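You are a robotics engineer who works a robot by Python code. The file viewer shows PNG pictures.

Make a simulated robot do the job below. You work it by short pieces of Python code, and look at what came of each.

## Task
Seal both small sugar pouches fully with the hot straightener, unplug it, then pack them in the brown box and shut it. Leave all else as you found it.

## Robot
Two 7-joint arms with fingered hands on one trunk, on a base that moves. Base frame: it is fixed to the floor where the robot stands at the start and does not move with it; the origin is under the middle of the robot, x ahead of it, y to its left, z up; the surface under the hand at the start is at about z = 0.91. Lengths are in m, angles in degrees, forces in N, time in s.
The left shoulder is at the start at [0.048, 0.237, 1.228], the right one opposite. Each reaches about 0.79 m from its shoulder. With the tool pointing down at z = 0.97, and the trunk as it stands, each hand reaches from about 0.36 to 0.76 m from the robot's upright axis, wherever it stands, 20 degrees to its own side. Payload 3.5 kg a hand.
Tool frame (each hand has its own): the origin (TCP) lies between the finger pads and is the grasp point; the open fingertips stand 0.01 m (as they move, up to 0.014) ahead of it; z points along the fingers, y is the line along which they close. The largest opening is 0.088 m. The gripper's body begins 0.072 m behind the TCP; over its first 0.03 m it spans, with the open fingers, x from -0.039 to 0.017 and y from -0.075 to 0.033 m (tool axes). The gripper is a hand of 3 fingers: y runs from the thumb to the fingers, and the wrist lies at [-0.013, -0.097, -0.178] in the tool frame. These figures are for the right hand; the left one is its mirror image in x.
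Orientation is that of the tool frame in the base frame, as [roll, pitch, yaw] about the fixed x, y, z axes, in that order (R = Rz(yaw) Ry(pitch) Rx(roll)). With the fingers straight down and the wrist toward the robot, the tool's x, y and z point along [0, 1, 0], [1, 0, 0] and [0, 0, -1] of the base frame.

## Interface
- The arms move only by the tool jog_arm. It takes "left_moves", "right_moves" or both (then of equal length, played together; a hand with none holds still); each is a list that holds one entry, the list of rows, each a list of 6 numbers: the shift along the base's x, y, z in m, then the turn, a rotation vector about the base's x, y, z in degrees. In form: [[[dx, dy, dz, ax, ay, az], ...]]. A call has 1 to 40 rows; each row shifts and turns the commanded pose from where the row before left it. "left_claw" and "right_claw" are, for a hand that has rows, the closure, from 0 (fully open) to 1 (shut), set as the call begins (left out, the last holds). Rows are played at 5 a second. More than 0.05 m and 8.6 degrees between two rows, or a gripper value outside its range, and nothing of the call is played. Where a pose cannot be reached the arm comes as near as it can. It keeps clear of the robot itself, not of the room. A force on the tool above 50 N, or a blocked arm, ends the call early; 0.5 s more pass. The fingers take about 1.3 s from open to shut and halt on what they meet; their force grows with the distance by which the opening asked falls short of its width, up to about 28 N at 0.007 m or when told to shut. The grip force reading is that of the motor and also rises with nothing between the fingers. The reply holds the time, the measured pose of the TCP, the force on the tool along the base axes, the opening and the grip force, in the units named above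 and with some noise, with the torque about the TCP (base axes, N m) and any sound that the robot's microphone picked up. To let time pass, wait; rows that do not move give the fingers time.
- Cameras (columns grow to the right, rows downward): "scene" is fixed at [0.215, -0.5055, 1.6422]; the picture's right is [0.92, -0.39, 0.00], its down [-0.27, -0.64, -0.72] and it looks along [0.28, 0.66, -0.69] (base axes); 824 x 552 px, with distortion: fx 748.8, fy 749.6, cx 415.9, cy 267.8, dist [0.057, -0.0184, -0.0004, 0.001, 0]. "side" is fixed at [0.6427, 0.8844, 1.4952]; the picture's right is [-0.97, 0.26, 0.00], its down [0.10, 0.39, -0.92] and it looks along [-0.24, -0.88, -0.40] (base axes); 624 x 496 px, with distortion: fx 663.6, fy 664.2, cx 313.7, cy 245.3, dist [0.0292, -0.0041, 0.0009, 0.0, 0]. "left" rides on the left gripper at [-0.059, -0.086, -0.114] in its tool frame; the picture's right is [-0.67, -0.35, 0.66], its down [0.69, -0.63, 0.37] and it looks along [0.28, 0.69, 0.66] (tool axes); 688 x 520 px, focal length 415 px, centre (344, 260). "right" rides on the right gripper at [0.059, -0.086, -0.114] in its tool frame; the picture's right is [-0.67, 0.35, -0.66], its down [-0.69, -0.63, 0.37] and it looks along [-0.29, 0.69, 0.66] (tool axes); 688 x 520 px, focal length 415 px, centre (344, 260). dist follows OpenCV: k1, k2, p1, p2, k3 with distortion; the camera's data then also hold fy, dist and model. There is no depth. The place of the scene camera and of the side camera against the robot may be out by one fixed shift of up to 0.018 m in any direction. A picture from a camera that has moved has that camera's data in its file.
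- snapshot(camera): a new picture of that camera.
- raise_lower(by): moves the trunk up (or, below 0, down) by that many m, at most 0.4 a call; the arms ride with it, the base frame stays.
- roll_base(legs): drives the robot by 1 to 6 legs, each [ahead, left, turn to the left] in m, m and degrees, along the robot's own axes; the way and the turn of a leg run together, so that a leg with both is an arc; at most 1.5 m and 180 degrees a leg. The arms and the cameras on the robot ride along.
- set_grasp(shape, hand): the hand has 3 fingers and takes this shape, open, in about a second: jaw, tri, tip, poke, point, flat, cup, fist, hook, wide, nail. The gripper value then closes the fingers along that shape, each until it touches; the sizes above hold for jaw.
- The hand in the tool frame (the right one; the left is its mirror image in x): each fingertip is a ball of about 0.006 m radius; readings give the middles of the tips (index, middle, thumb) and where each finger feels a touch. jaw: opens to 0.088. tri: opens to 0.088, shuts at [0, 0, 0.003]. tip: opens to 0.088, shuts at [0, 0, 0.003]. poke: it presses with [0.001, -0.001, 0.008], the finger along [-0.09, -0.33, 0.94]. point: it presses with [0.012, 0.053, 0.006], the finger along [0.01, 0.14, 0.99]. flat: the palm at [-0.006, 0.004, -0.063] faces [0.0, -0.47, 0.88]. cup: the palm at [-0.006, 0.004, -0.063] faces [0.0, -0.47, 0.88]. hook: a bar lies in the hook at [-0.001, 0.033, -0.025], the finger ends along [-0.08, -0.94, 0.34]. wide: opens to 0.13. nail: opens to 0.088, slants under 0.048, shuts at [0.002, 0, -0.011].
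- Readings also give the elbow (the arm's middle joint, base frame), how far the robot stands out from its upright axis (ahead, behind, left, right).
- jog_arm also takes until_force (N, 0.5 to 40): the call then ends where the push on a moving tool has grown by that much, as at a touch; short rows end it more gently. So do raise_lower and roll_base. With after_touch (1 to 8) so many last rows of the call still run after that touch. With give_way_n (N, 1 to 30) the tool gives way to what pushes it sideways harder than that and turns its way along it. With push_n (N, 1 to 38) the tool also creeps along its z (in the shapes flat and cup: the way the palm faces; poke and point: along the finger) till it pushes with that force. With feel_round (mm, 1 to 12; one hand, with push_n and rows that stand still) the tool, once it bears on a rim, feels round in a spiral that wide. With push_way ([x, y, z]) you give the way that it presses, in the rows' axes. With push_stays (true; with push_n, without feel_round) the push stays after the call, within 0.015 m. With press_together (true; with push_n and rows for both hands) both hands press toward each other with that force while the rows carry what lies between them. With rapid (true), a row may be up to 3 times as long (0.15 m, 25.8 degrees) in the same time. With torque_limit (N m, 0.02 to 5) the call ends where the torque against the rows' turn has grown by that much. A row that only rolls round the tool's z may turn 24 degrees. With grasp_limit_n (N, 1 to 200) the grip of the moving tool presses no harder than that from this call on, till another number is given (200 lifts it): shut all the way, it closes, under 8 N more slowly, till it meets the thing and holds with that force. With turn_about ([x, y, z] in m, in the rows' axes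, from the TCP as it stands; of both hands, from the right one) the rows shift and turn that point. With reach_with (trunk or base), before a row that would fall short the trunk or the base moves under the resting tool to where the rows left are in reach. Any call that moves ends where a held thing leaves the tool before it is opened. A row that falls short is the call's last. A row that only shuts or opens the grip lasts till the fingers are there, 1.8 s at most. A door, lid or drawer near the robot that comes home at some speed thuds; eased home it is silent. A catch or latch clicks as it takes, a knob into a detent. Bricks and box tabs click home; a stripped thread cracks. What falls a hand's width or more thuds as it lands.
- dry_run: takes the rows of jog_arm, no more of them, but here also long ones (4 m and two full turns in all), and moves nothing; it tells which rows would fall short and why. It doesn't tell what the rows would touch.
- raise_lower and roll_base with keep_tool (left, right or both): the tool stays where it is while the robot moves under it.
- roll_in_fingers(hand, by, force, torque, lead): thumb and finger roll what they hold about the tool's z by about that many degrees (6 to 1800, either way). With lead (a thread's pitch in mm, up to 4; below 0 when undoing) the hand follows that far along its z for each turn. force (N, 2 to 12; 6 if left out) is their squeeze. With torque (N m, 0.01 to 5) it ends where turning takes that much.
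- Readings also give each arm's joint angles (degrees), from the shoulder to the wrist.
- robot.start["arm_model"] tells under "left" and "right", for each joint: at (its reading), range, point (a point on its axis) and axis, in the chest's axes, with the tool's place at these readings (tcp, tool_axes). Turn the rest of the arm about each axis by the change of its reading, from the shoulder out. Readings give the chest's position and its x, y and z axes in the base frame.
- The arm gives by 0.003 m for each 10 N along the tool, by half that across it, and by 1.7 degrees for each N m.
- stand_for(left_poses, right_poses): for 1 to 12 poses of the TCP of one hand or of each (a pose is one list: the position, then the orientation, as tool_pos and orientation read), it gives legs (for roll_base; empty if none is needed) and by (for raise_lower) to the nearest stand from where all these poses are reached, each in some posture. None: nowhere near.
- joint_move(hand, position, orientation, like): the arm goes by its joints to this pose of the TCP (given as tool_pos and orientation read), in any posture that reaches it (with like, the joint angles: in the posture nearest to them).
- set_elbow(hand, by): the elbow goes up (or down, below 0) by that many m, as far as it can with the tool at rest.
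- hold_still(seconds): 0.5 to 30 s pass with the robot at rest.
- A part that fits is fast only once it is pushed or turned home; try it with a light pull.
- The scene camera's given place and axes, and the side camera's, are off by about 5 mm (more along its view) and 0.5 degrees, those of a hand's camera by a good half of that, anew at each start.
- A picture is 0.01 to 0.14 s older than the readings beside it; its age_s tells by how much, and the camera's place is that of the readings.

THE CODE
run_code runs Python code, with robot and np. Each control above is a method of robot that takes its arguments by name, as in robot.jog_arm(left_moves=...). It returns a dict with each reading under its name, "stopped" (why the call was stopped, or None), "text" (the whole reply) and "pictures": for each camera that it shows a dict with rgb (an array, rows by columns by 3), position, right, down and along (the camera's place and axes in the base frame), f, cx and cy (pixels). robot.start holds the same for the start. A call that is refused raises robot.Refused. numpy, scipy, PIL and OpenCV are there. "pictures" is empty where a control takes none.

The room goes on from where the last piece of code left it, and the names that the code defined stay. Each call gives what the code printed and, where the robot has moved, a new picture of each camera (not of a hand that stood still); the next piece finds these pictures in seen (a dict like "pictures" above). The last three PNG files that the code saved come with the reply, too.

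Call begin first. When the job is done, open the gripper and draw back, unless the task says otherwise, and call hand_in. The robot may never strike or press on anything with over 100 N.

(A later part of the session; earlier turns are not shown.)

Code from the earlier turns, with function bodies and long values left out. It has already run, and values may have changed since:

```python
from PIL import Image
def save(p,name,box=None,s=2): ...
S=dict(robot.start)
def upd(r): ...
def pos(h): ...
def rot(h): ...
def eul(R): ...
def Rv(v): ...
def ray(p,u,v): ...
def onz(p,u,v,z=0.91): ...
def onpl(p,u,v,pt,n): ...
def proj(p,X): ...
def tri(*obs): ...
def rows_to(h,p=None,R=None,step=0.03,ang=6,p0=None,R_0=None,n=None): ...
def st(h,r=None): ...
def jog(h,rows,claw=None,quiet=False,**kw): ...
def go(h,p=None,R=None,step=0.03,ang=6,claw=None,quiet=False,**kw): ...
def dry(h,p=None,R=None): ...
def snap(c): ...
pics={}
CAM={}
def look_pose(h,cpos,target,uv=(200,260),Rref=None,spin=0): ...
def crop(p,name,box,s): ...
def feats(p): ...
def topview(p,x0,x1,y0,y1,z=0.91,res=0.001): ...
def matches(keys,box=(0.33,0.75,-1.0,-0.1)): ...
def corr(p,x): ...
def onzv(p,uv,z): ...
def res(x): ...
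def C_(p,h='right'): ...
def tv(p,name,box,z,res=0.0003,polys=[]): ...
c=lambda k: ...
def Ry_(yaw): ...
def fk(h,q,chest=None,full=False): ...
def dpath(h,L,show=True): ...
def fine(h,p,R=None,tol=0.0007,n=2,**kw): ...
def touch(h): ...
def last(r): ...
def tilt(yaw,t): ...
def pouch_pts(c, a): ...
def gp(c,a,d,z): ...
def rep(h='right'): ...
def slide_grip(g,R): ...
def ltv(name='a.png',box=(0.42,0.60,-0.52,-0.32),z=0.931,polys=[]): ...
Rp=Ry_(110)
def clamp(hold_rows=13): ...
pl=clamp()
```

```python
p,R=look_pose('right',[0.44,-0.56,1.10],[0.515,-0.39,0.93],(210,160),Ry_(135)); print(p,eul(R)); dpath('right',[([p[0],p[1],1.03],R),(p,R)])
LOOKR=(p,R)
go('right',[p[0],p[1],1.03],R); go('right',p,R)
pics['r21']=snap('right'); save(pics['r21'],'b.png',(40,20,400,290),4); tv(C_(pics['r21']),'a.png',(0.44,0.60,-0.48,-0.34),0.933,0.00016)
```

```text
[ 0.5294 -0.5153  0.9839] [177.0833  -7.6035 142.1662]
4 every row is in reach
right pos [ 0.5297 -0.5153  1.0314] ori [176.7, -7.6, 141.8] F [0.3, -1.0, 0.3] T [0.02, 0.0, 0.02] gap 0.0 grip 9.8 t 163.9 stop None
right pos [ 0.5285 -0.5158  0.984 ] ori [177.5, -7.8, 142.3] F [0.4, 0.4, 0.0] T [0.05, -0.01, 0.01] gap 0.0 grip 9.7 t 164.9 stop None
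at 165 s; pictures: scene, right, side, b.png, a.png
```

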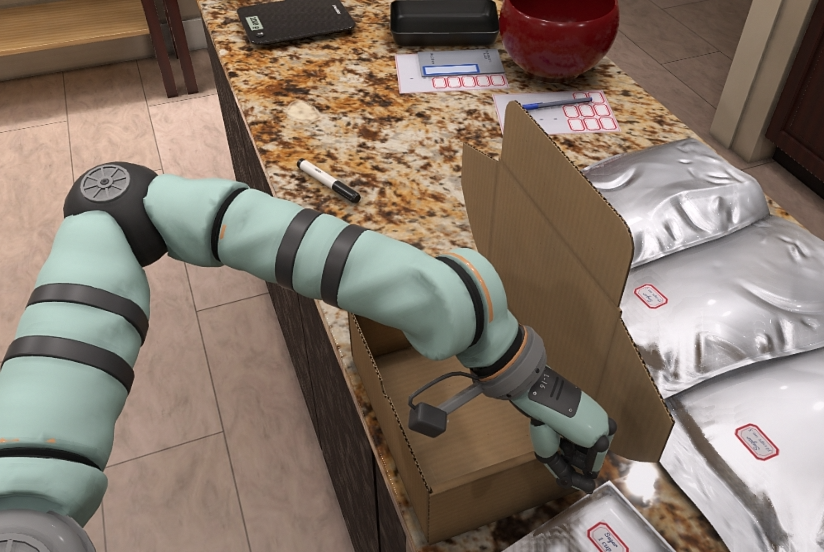

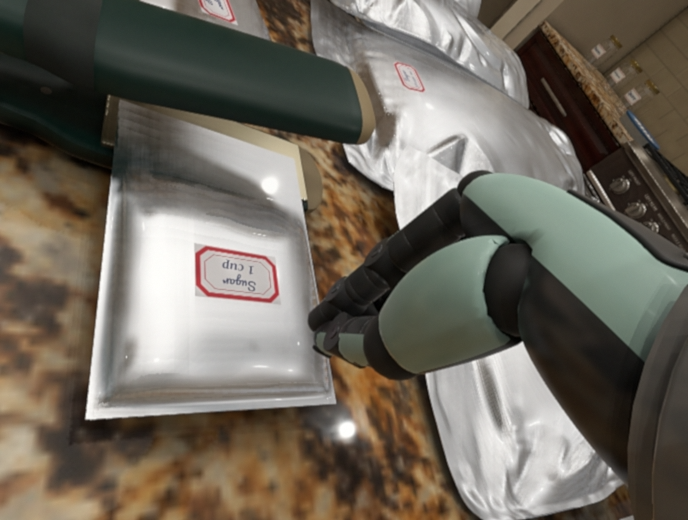

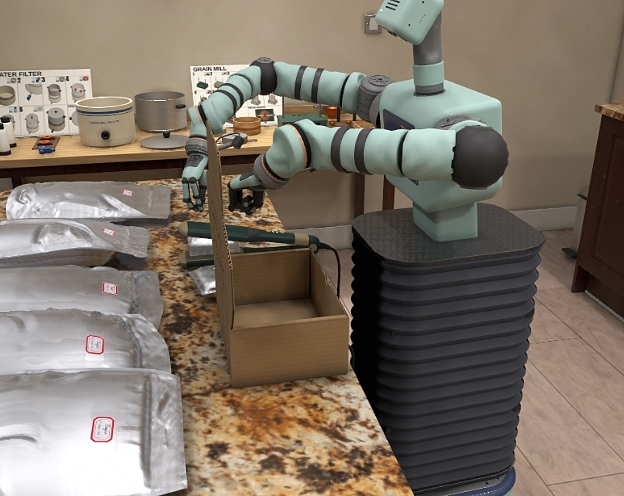

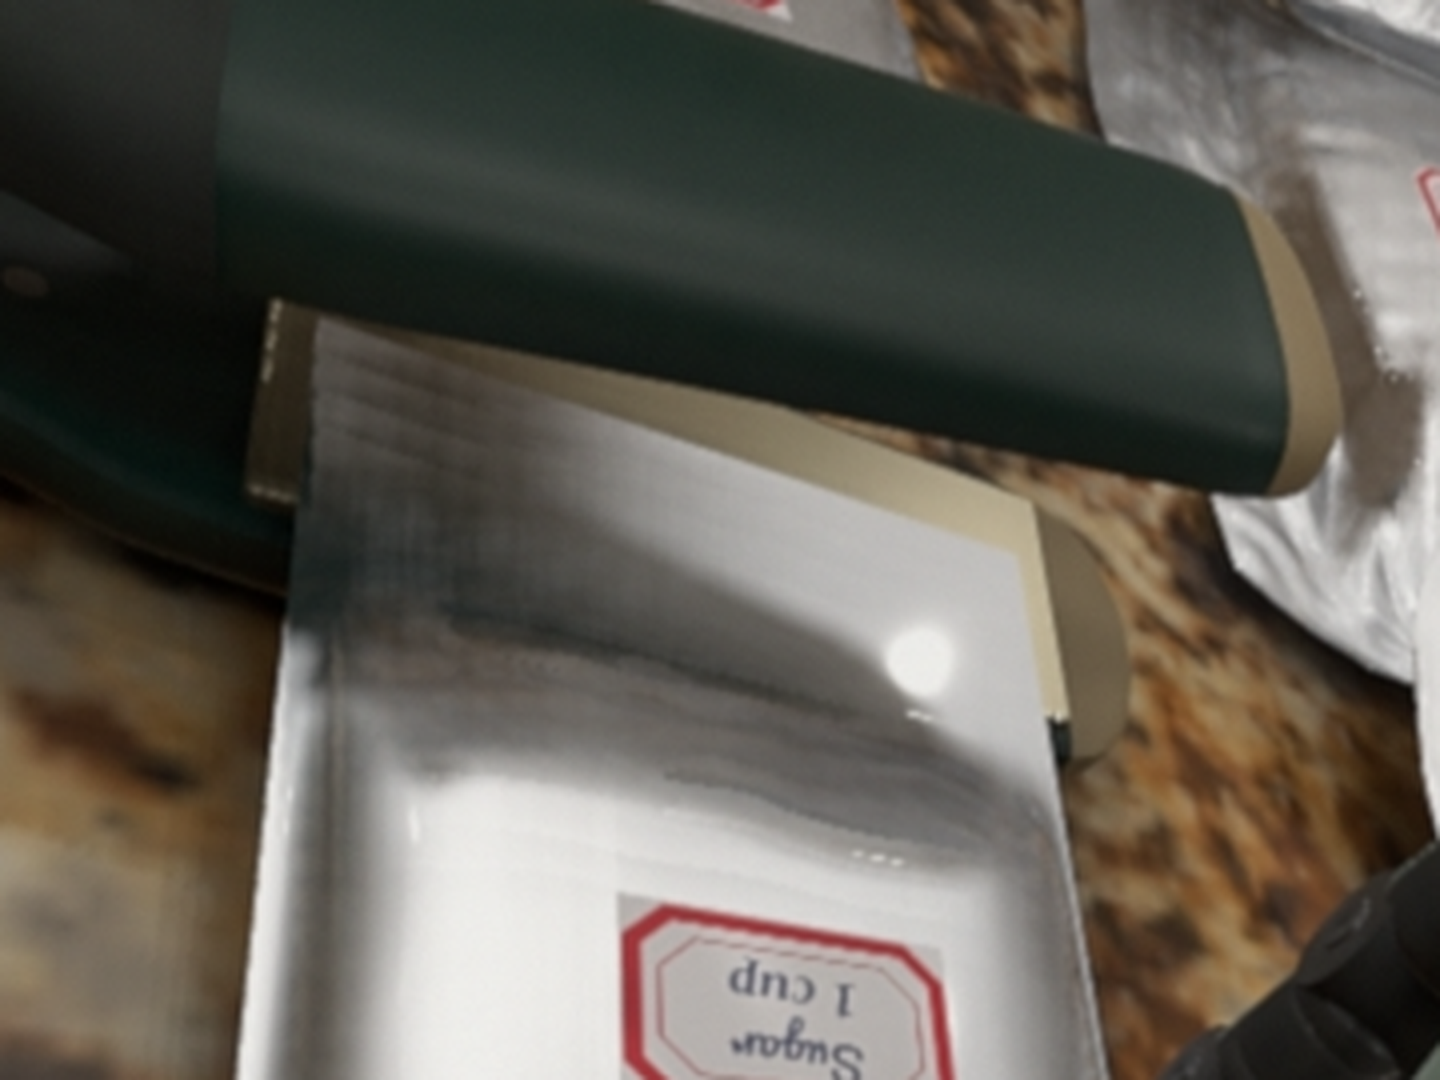

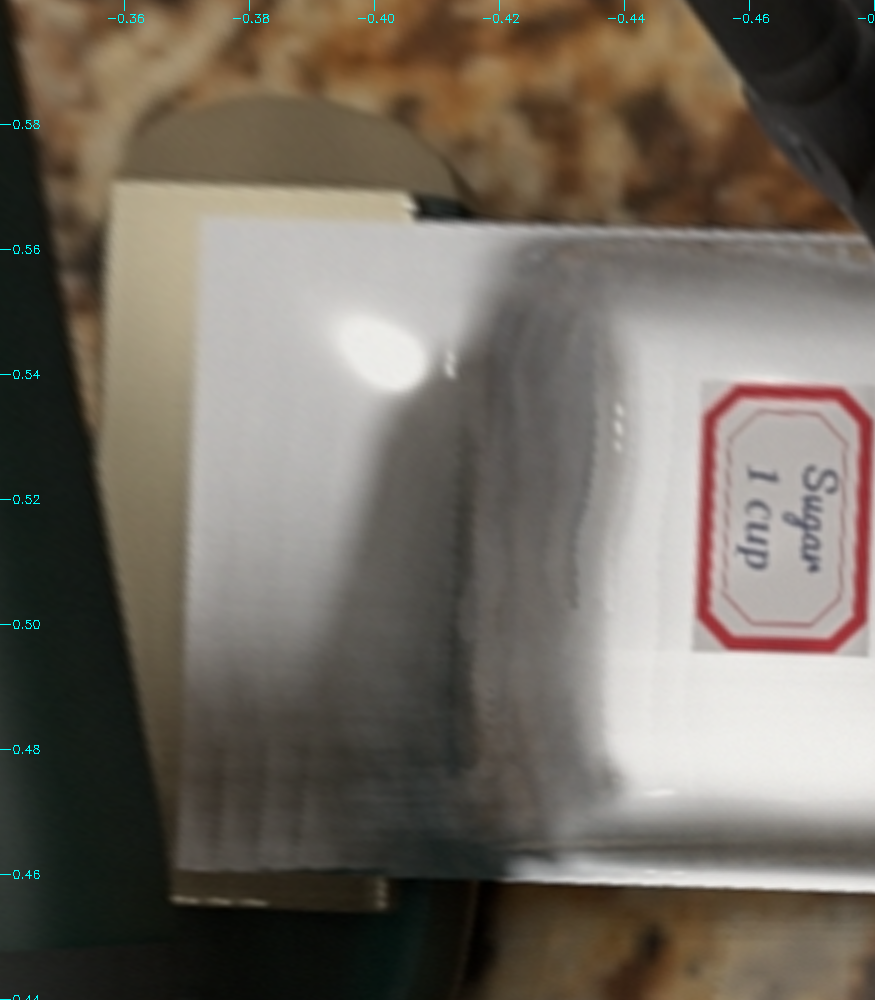

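```python
def to_press():
    go('right',[pos('right')[0],pos('right')[1],1.03],quiet=True)
    go('right',[0.513,-0.377,1.025],Rp,quiet=True); fine('right',[0.513,-0.377,1.012],Rp,n=1)
def clamp(hold_rows=22,push=0.009):
    jog('right',[[0.001,0,-0.008,0,0,0]]*5,quiet=True)
    r=jog('right',[[0.0004,0,-0.004,0,0,0]]*8,until_force=6); t0=S['clock']
    if not r['stopped']: print('no contact'); return
    r=jog('right',[[0,0,-push/2,0,0,0]]*2+[[0]*6]*hold_rows); print(S['right_mean force'],[l for l in r['text'].split('\n') if 'sound' in l or 'hear' in l])
    pl=snap('left')
    r=jog('right',[[-0.001,0,0.011,0,0,0]]*6); print('clamped about',S['clock']-t0-1.2,[l for l in r['text'].split('\n') if 'sound' in l or 'hear' in l])
    return pl
def look_seal(key):
    p,R=LOOKR
    go('right',[pos('right')[0],pos('right')[1],1.03],quiet=True)
    go('right',[p[0],p[1],1.03],R,quiet=True); go('right',p,R)
    pics[key]=snap('right'); save(pics[key],'b.png',(40,20,400,290),4); tv(C_(pics[key]),'a.png',(0.44,0.60,-0.48,-0.34),0.933,0.00016)
to_press(); pl=clamp(); look_seal('r22')
```

```text
right pos [ 0.5119 -0.378   1.0111] ori [-179.6, -0.2, 109.9] F [-0.6, 0.7, 1.0] T [-0.02, -0.02, -0.01] gap 0.0 grip 10.4 t 168.1 stop None
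right pos [ 0.5185 -0.3782  0.96  ] ori [-179.6, -0.2, 109.9] F [-0.1, -1.4, 3.0] T [0.0, 0.02, 0.01] gap 0.0 grip 10.0 t 170.9 stop stopped in row 5 (right hand): the force on the tool changed by as much as was asked; the commanded pose now lies on the row's line, as far along as the tool got
right pos [ 0.5182 -0.3793  0.9596] ori [180.0, -0.4, 109.9] F [0.4, 2.4, 21.4] T [0.06, 0.0, -0.02] gap 0.0 grip 10.2 t 175.9 stop None
[0.51, 2.47, 21.33] []
right pos [ 0.5116 -0.3774  1.0183] ori [-179.6, -0.2, 109.9] F [0.2, 0.2, 0.2] T [-0.01, 0.0, -0.02] gap 0.0 grip 10.4 t 177.6 stop None
clamped about 5.4999999999999885 []
right pos [ 0.528  -0.5161  0.9827] ori [177.1, -7.5, 142.3] F [-0.3, 0.6, 0.3] T [-0.03, -0.02, -0.02] gap 0.0 grip 9.9 t 180.8 stop None
at 181 s; pictures: scene, side, b.png, a.png
```

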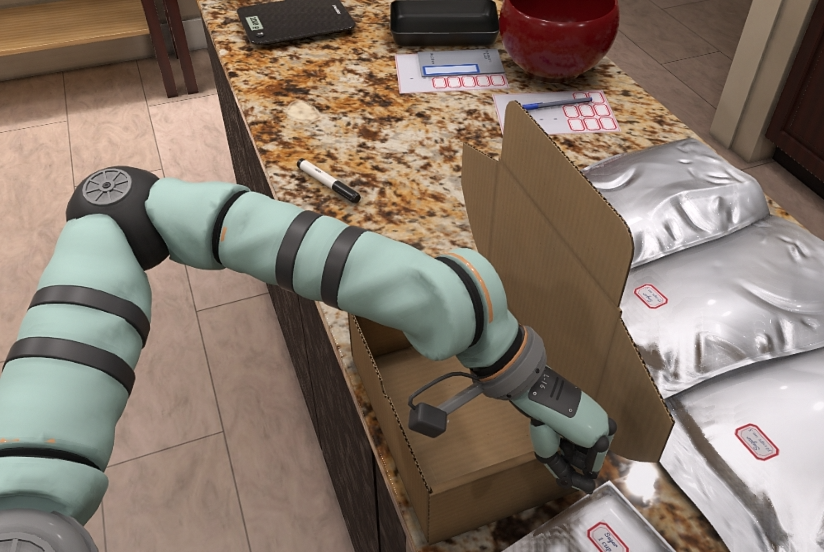

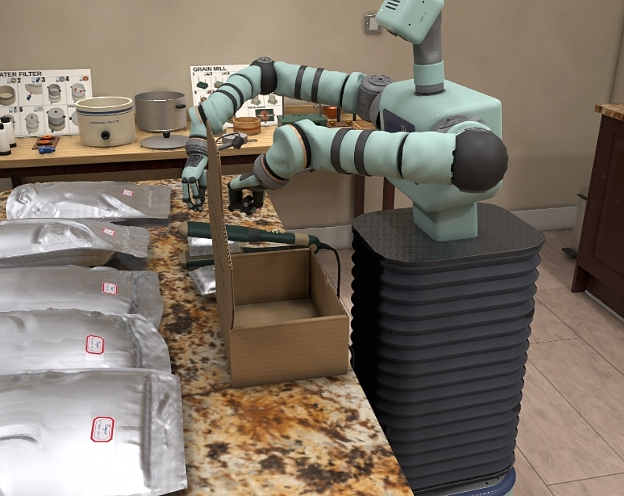

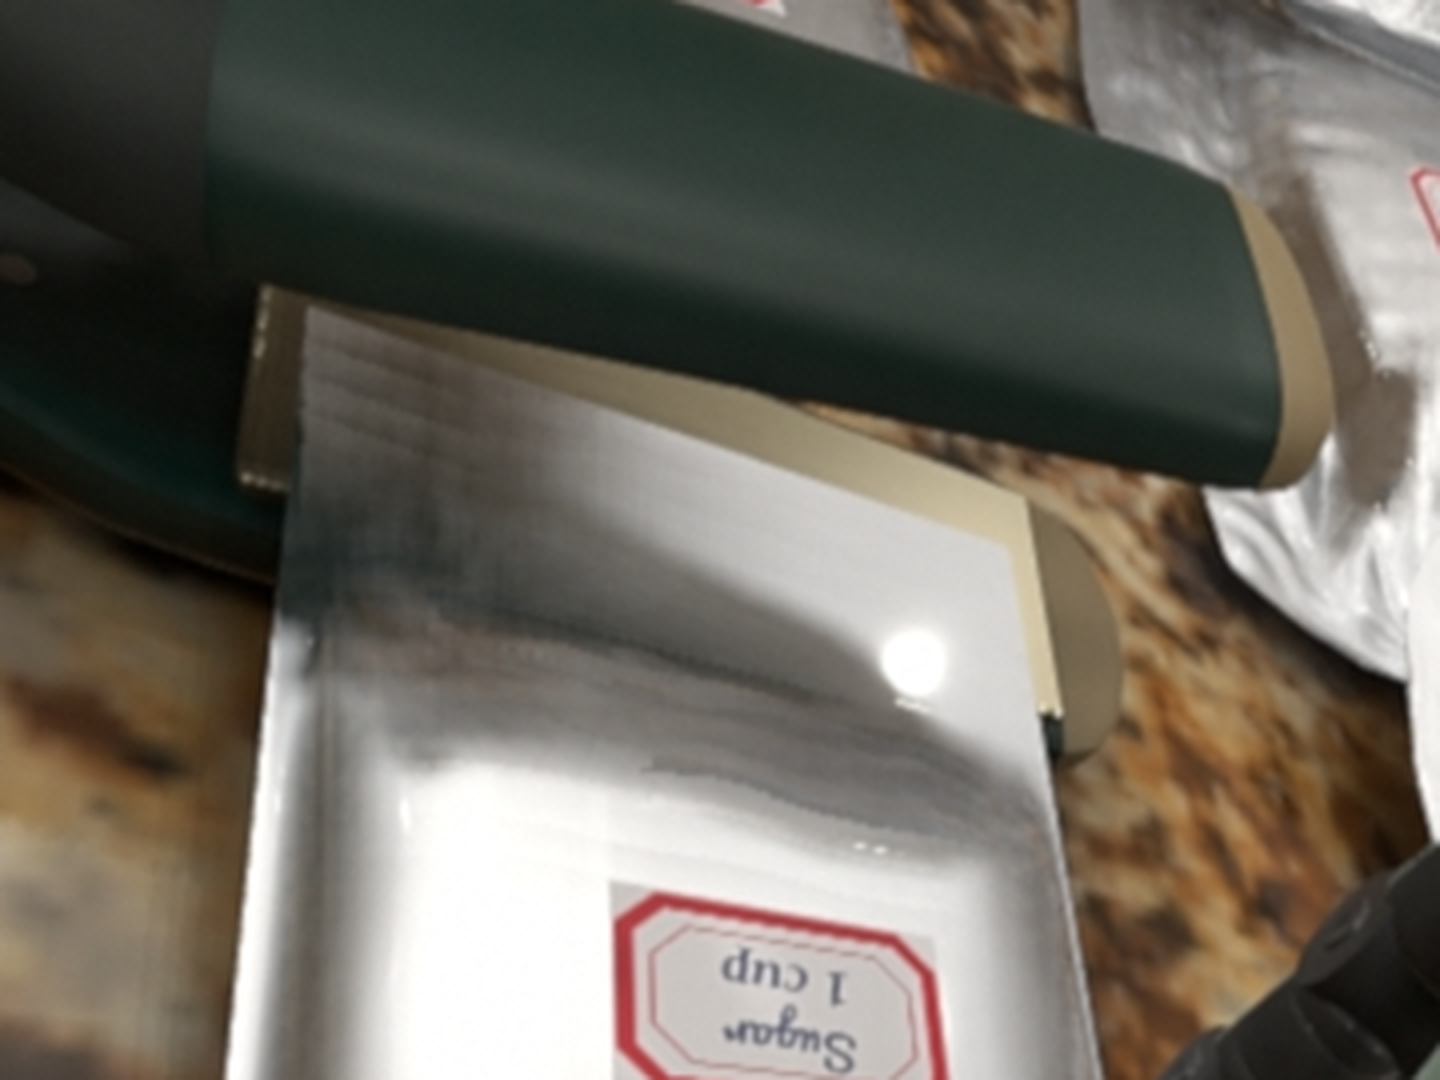

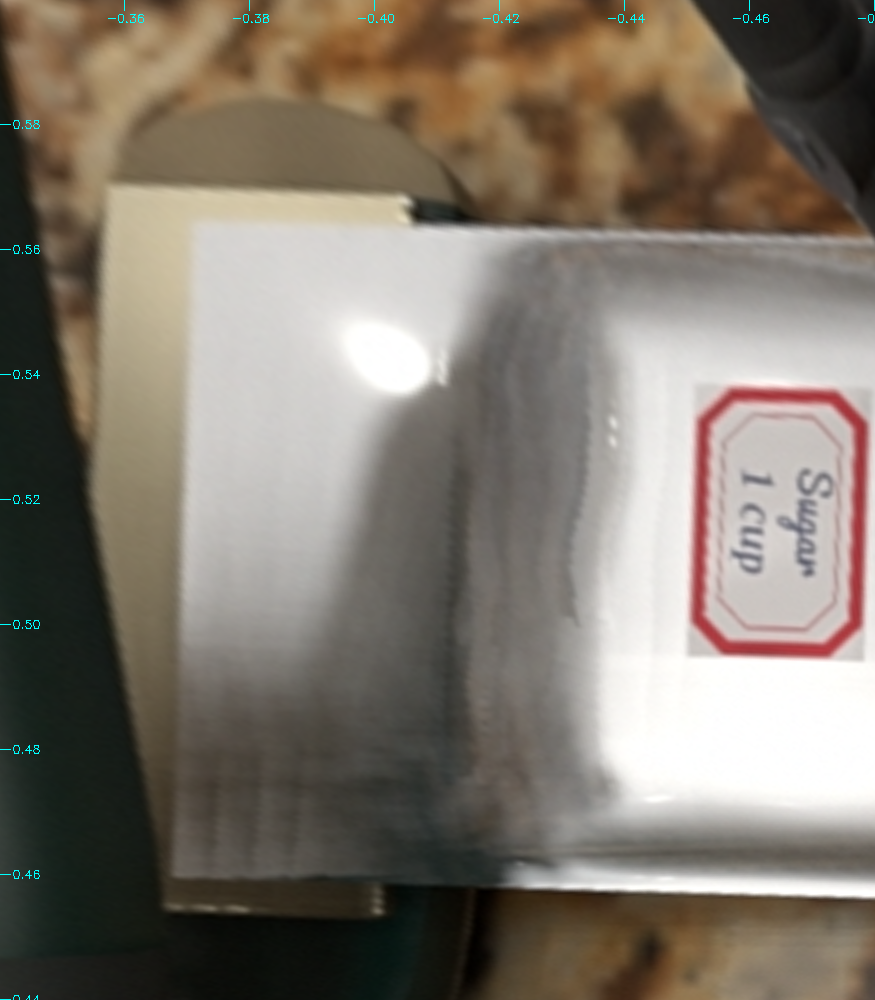

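```python
go('right',[0.52,-0.515,1.04],quiet=True)
p,R=look_pose('right',[0.37,-0.41,1.115],[0.39,-0.373,0.968],(200,280),Ry_(100)); print(p,eul(R)); dpath('right',[(p,R)])
print(p+R@[0,0,0.009])
```

```text
[ 0.4133 -0.4162  0.9681] [-159.9635  -16.6249  104.5608]
3 every row is in reach
[ 0.4097 -0.4146  0.96  ]
at 182 s; pictures: scene, right, side
```

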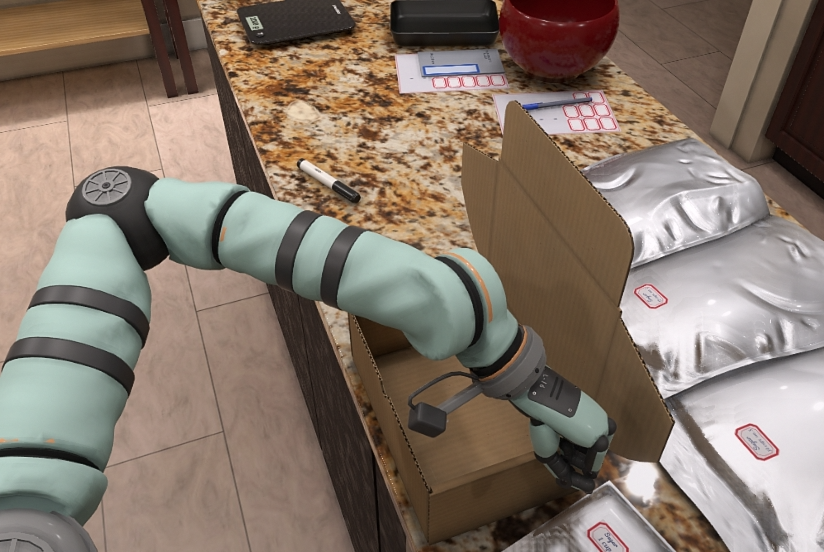

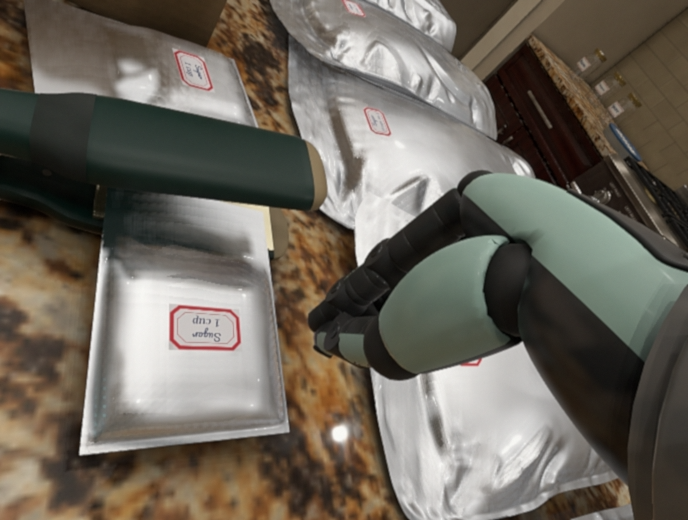

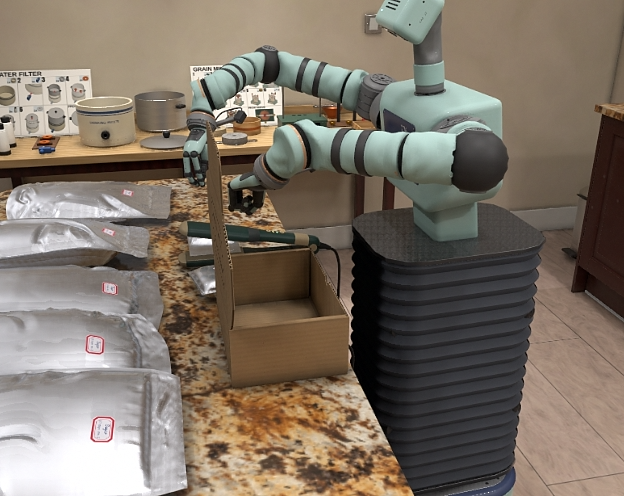

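```python
def cam_at(h,p,R):
    c,M=CAM[h]; A=R@M
    return dict(position=np.array(p)+R@c,right=A[:,0],down=A[:,1],along=A[:,2],f=415.1,cx=344,cy=260)
p=np.array([0.425,-0.44,0.96]); R=tilt(115,8)
print(proj(cam_at('right',p,R),[[0.377,-0.373,0.964],[0.405,-0.373,0.97],[0.39,-0.378,0.93]]))
go('right',[0.425,-0.45,1.04],R); go('right',p,R,step=0.015,until_force=3)
pics['r23']=snap('right'); save(pics['r23'],'a.png',(0,60,340,330),4)
```

```text
[[111.1606 194.2499]
 [208.8993 167.0778]
 [138.0471 236.0029]]
right pos [ 0.4264 -0.4509  1.0391] ori [-171.6, 0.0, 115.0] F [-0.5, 0.0, 0.6] T [-0.03, -0.02, -0.02] gap 0.0 grip 9.3 t 183.2 stop None
right pos [ 0.4247 -0.4413  0.9603] ori [-172.2, 0.1, 115.1] F [-0.4, -0.5, 0.5] T [-0.04, 0.04, 0.0] gap 0.0 grip 10.2 t 186.7 stop None
at 187 s; pictures: scene, right, side, a.png
```

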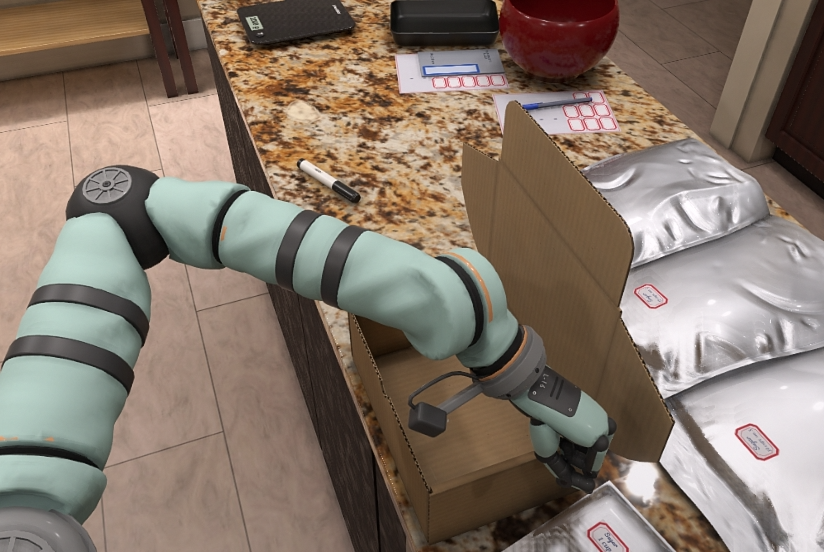

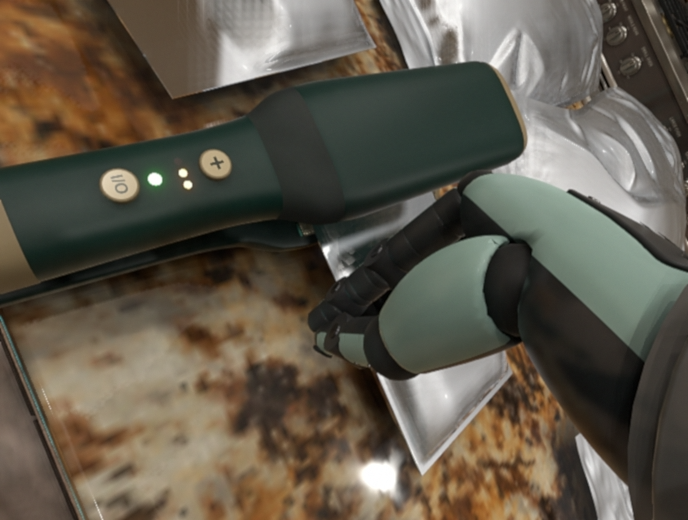

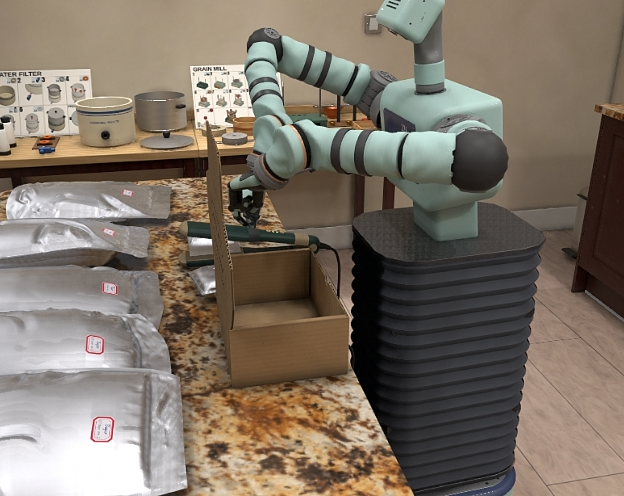

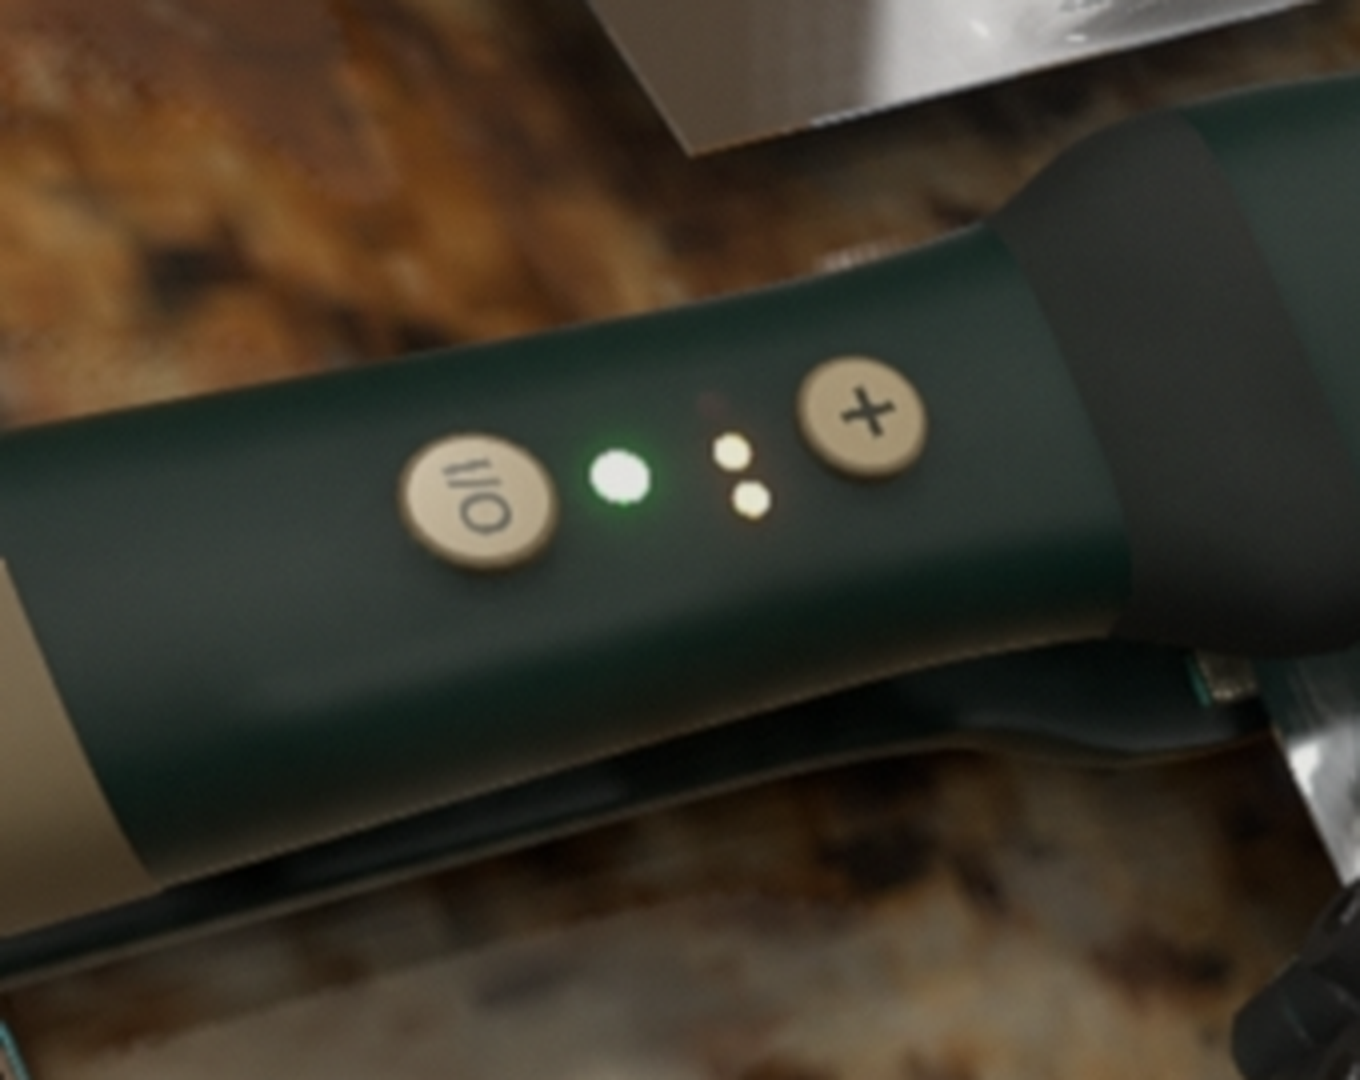

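```python
crop(pics['l1'],'a.png',(210,100,320,220),10)
crop(robot.start['pictures']['left'],'b.png',(90,380,230,520),8)
crop(pics['r16'],'c.png',(0,0,340,140),4)
```

```text
at 187 s; pictures: a.png, b.png, c.png
```

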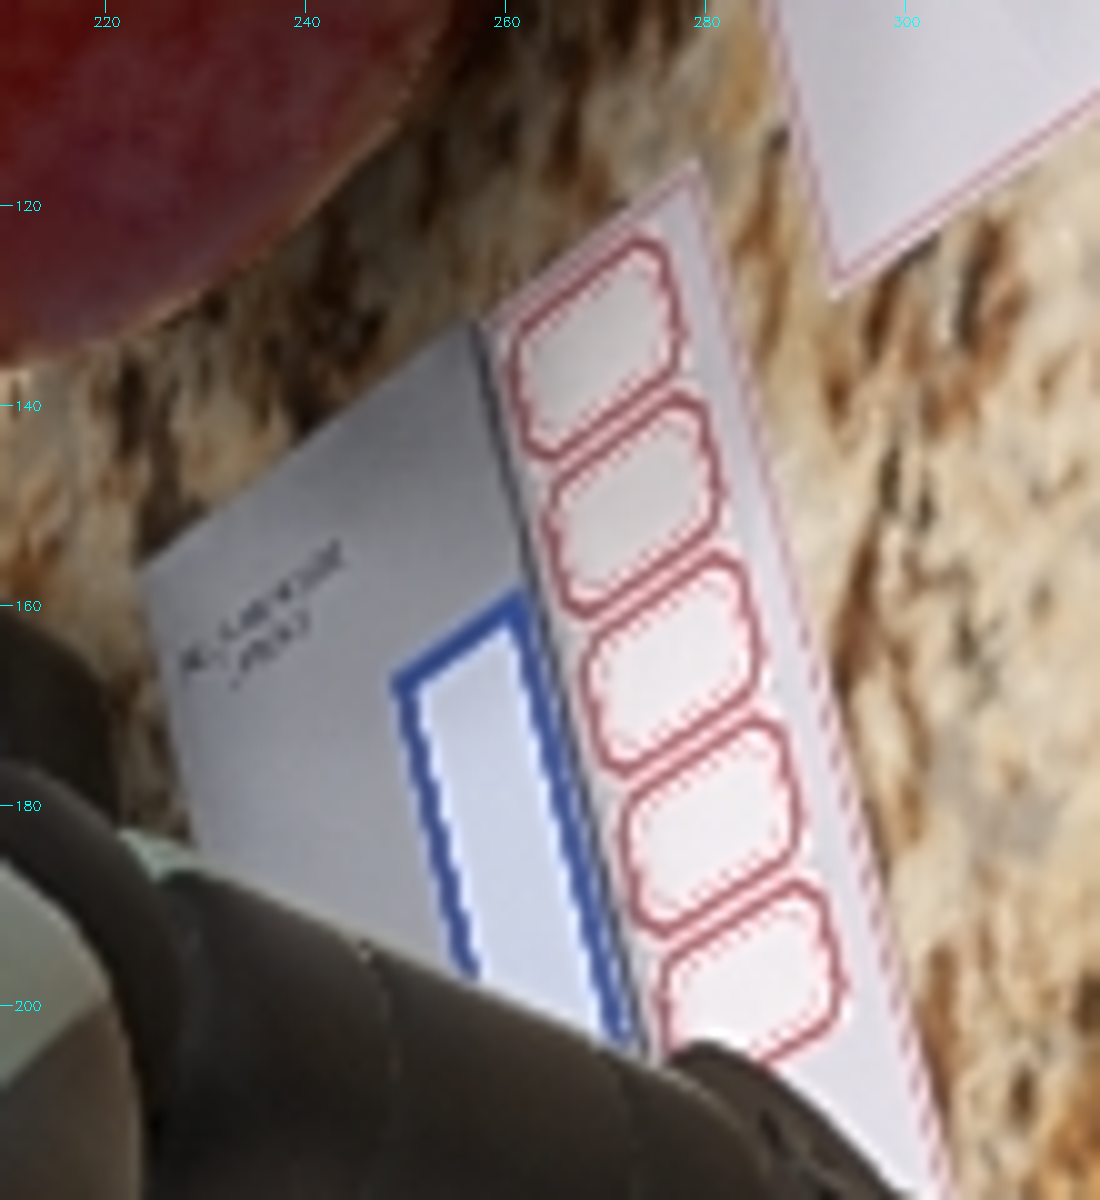

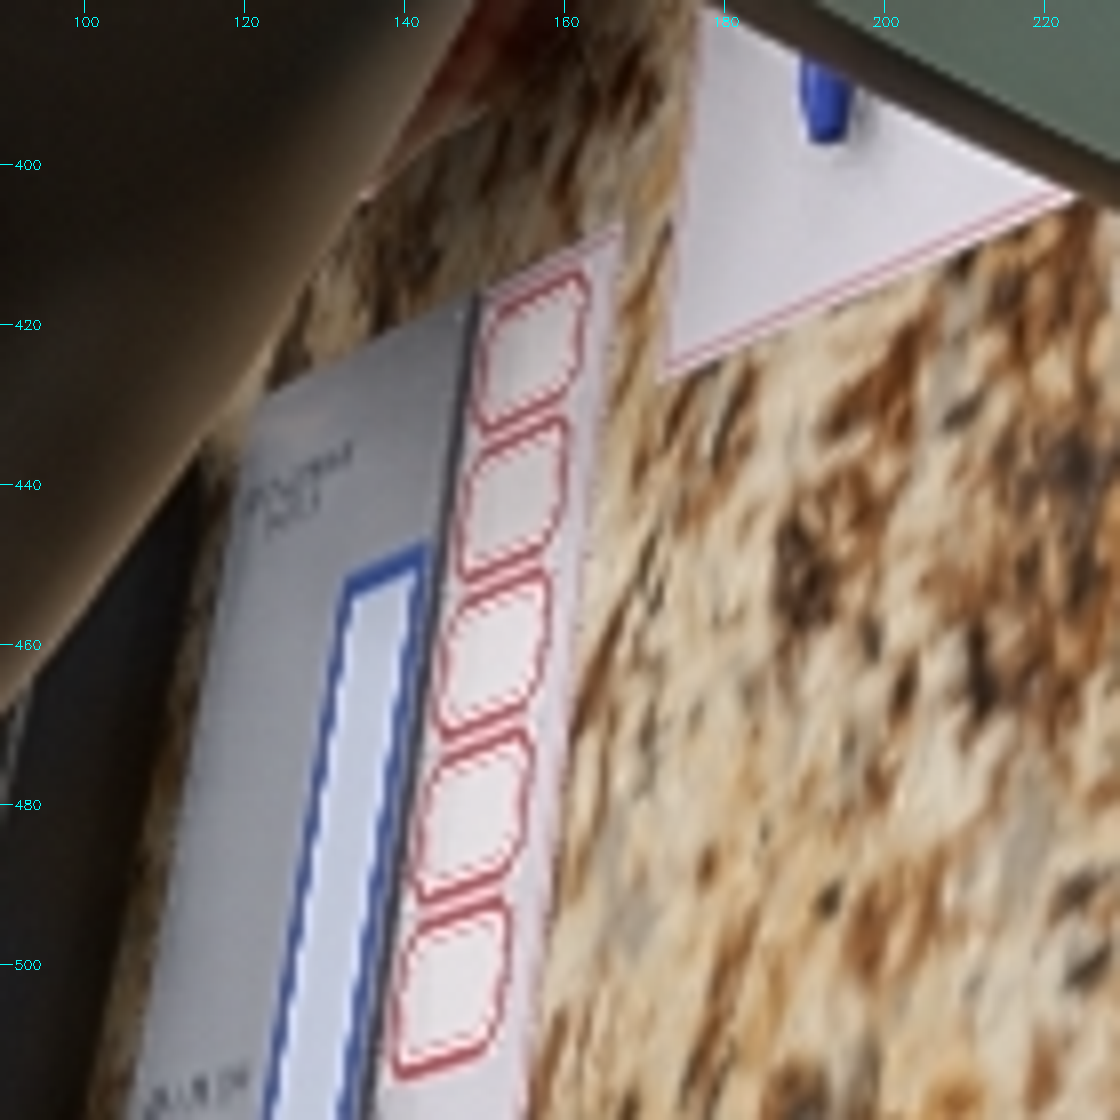

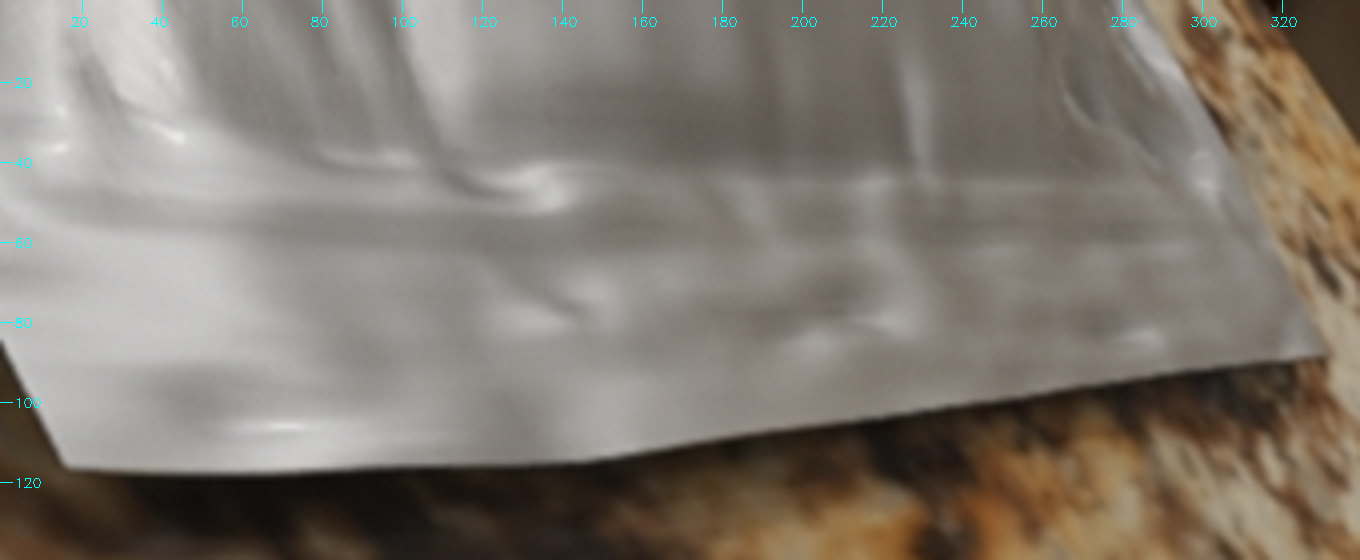

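```python
go('right',[0.425,-0.46,1.04],quiet=True); go('right',[0.45,-0.52,1.05],Ry_(100))
def avg(c,n=5):
    ps=[snap(c) for i in range(n)]; q=dict(ps[0]); q['rgb']=np.mean([p['rgb'] for p in ps],0).round().astype(np.uint8); return q
pics['l11']=avg('left')
def big(p,box,s,g=1.0):
    a=np.array(Image.fromarray(p['rgb']).crop(box).resize(((box[2]-box[0])*s,(box[3]-box[1])*s),Image.BICUBIC)).astype(float)
    return (255*(a/255)**g).astype(np.uint8)
b=(425,185,595,240)
Image.fromarray(np.vstack([big(pics['l8'],b,8,0.7),big(pics['l11'],b,8,0.7)])).save('a.png')
```

```text
right pos [ 0.4491 -0.5207  1.0512] ori [-179.6, -0.3, 99.8] F [0.5, 0.0, 0.3] T [0.04, 0.04, -0.01] gap 0.0 grip 10.0 t 188.8 stop None
at 189 s; pictures: scene, right, side, a.png
```

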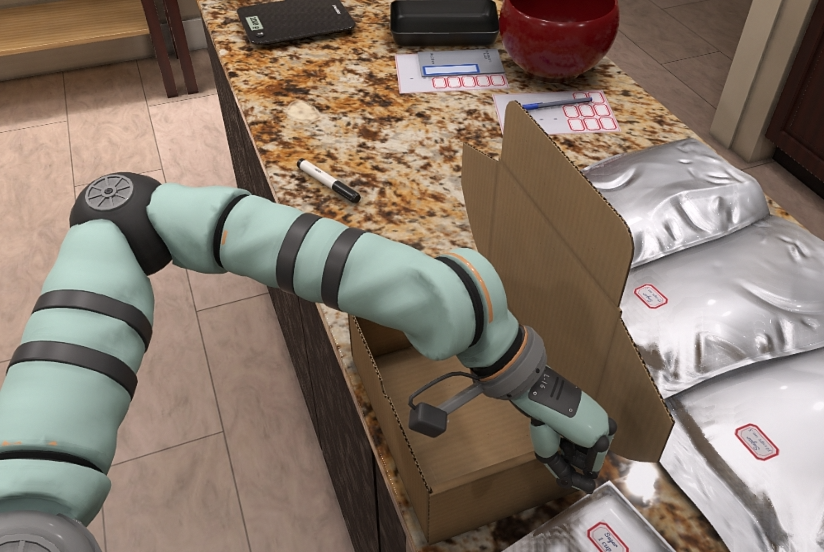

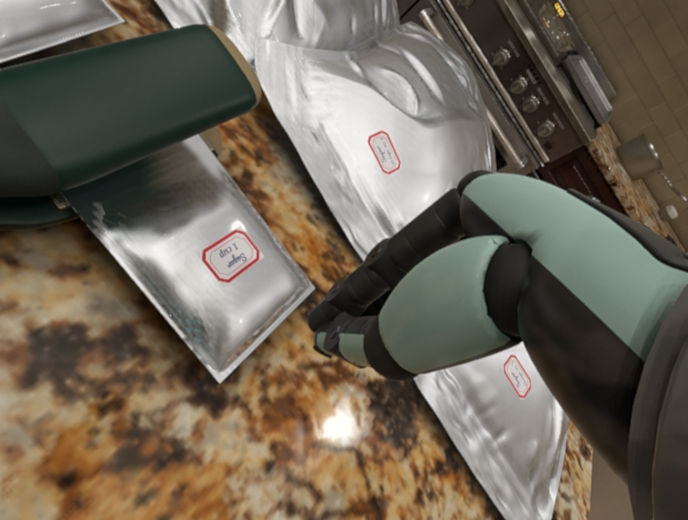

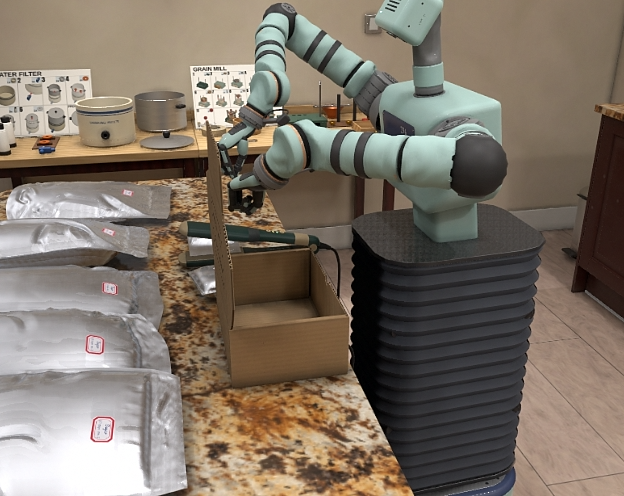

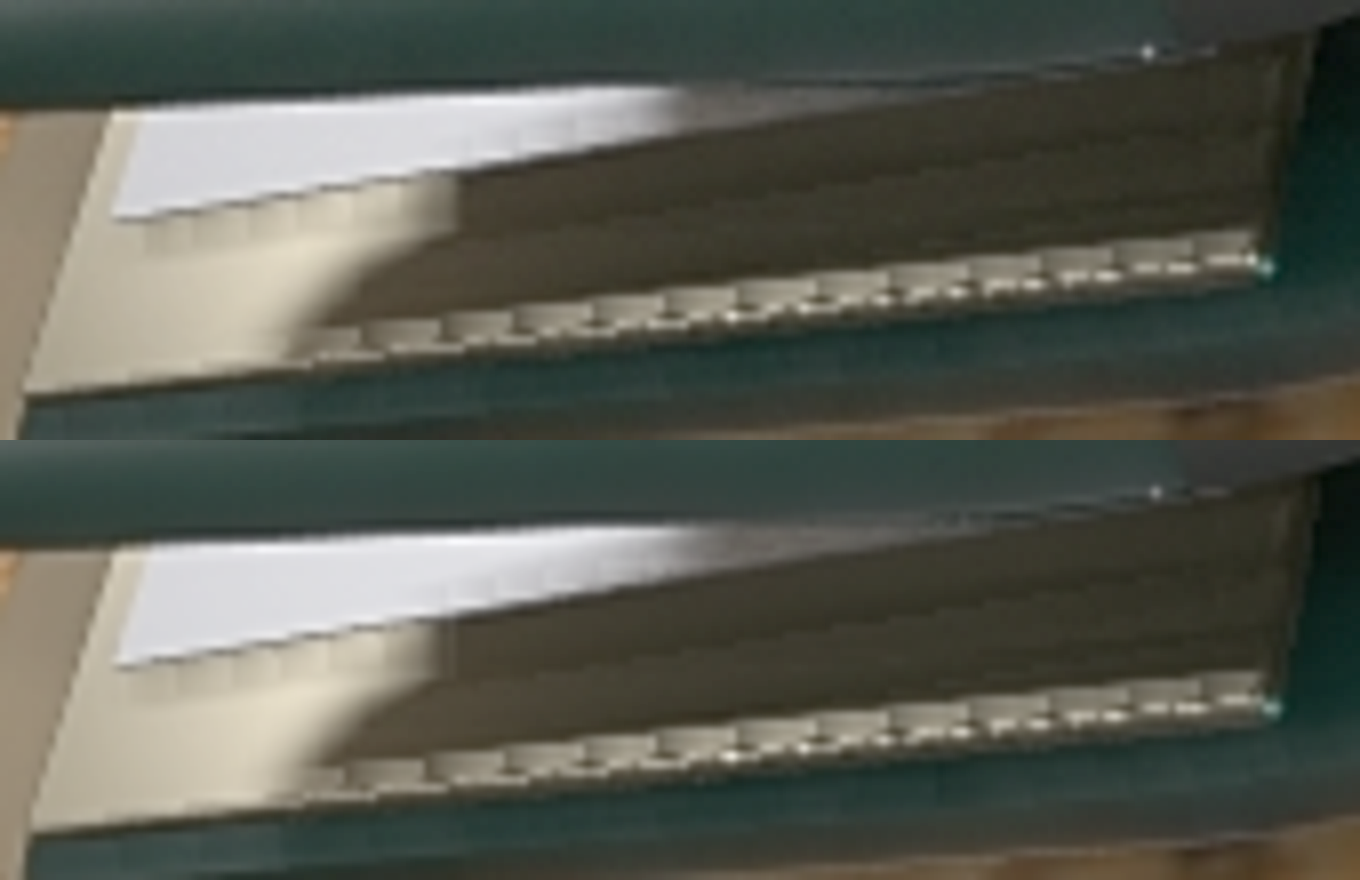

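```python
to_press(); pl=clamp(38,0.012); look_seal('r24')
```

```text
right pos [ 0.5135 -0.3769  1.013 ] ori [180.0, -0.3, 110.0] F [0.0, 0.2, -0.6] T [0.01, -0.03, -0.05] gap 0.0 grip 10.2 t 192.0 stop None
right pos [ 0.5193 -0.3765  0.9611] ori [180.0, -0.3, 110.0] F [1.3, 1.7, 3.0] T [0.03, -0.02, 0.0] gap 0.0 grip 10.0 t 195.2 stop stopped in row 6 (right hand): the force on the tool changed by as much as was asked; the commanded pose now lies on the row's line, as far along as the tool got
right pos [ 0.5189 -0.3782  0.9586] ori [179.5, 0.0, 110.1] F [2.1, 0.0, 25.4] T [0.07, -0.02, -0.06] gap 0.0 grip 10.3 t 203.2 stop None
[1.69, -0.33, 26.19] []
right pos [ 0.5115 -0.3778  1.0132] ori [-180.0, 0.1, 109.9] F [-0.1, 0.8, -0.8] T [0.02, 0.0, 0.03] gap 0.0 grip 9.8 t 204.8 stop None
clamped about 8.400000000000023 []
right pos [ 0.5275 -0.5166  0.9836] ori [177.3, -7.5, 142.0] F [-0.5, 0.0, 0.3] T [0.0, -0.02, -0.02] gap 0.0 grip 9.9 t 208.4 stop None
at 208 s; pictures: scene, right, side, b.png, a.png
```

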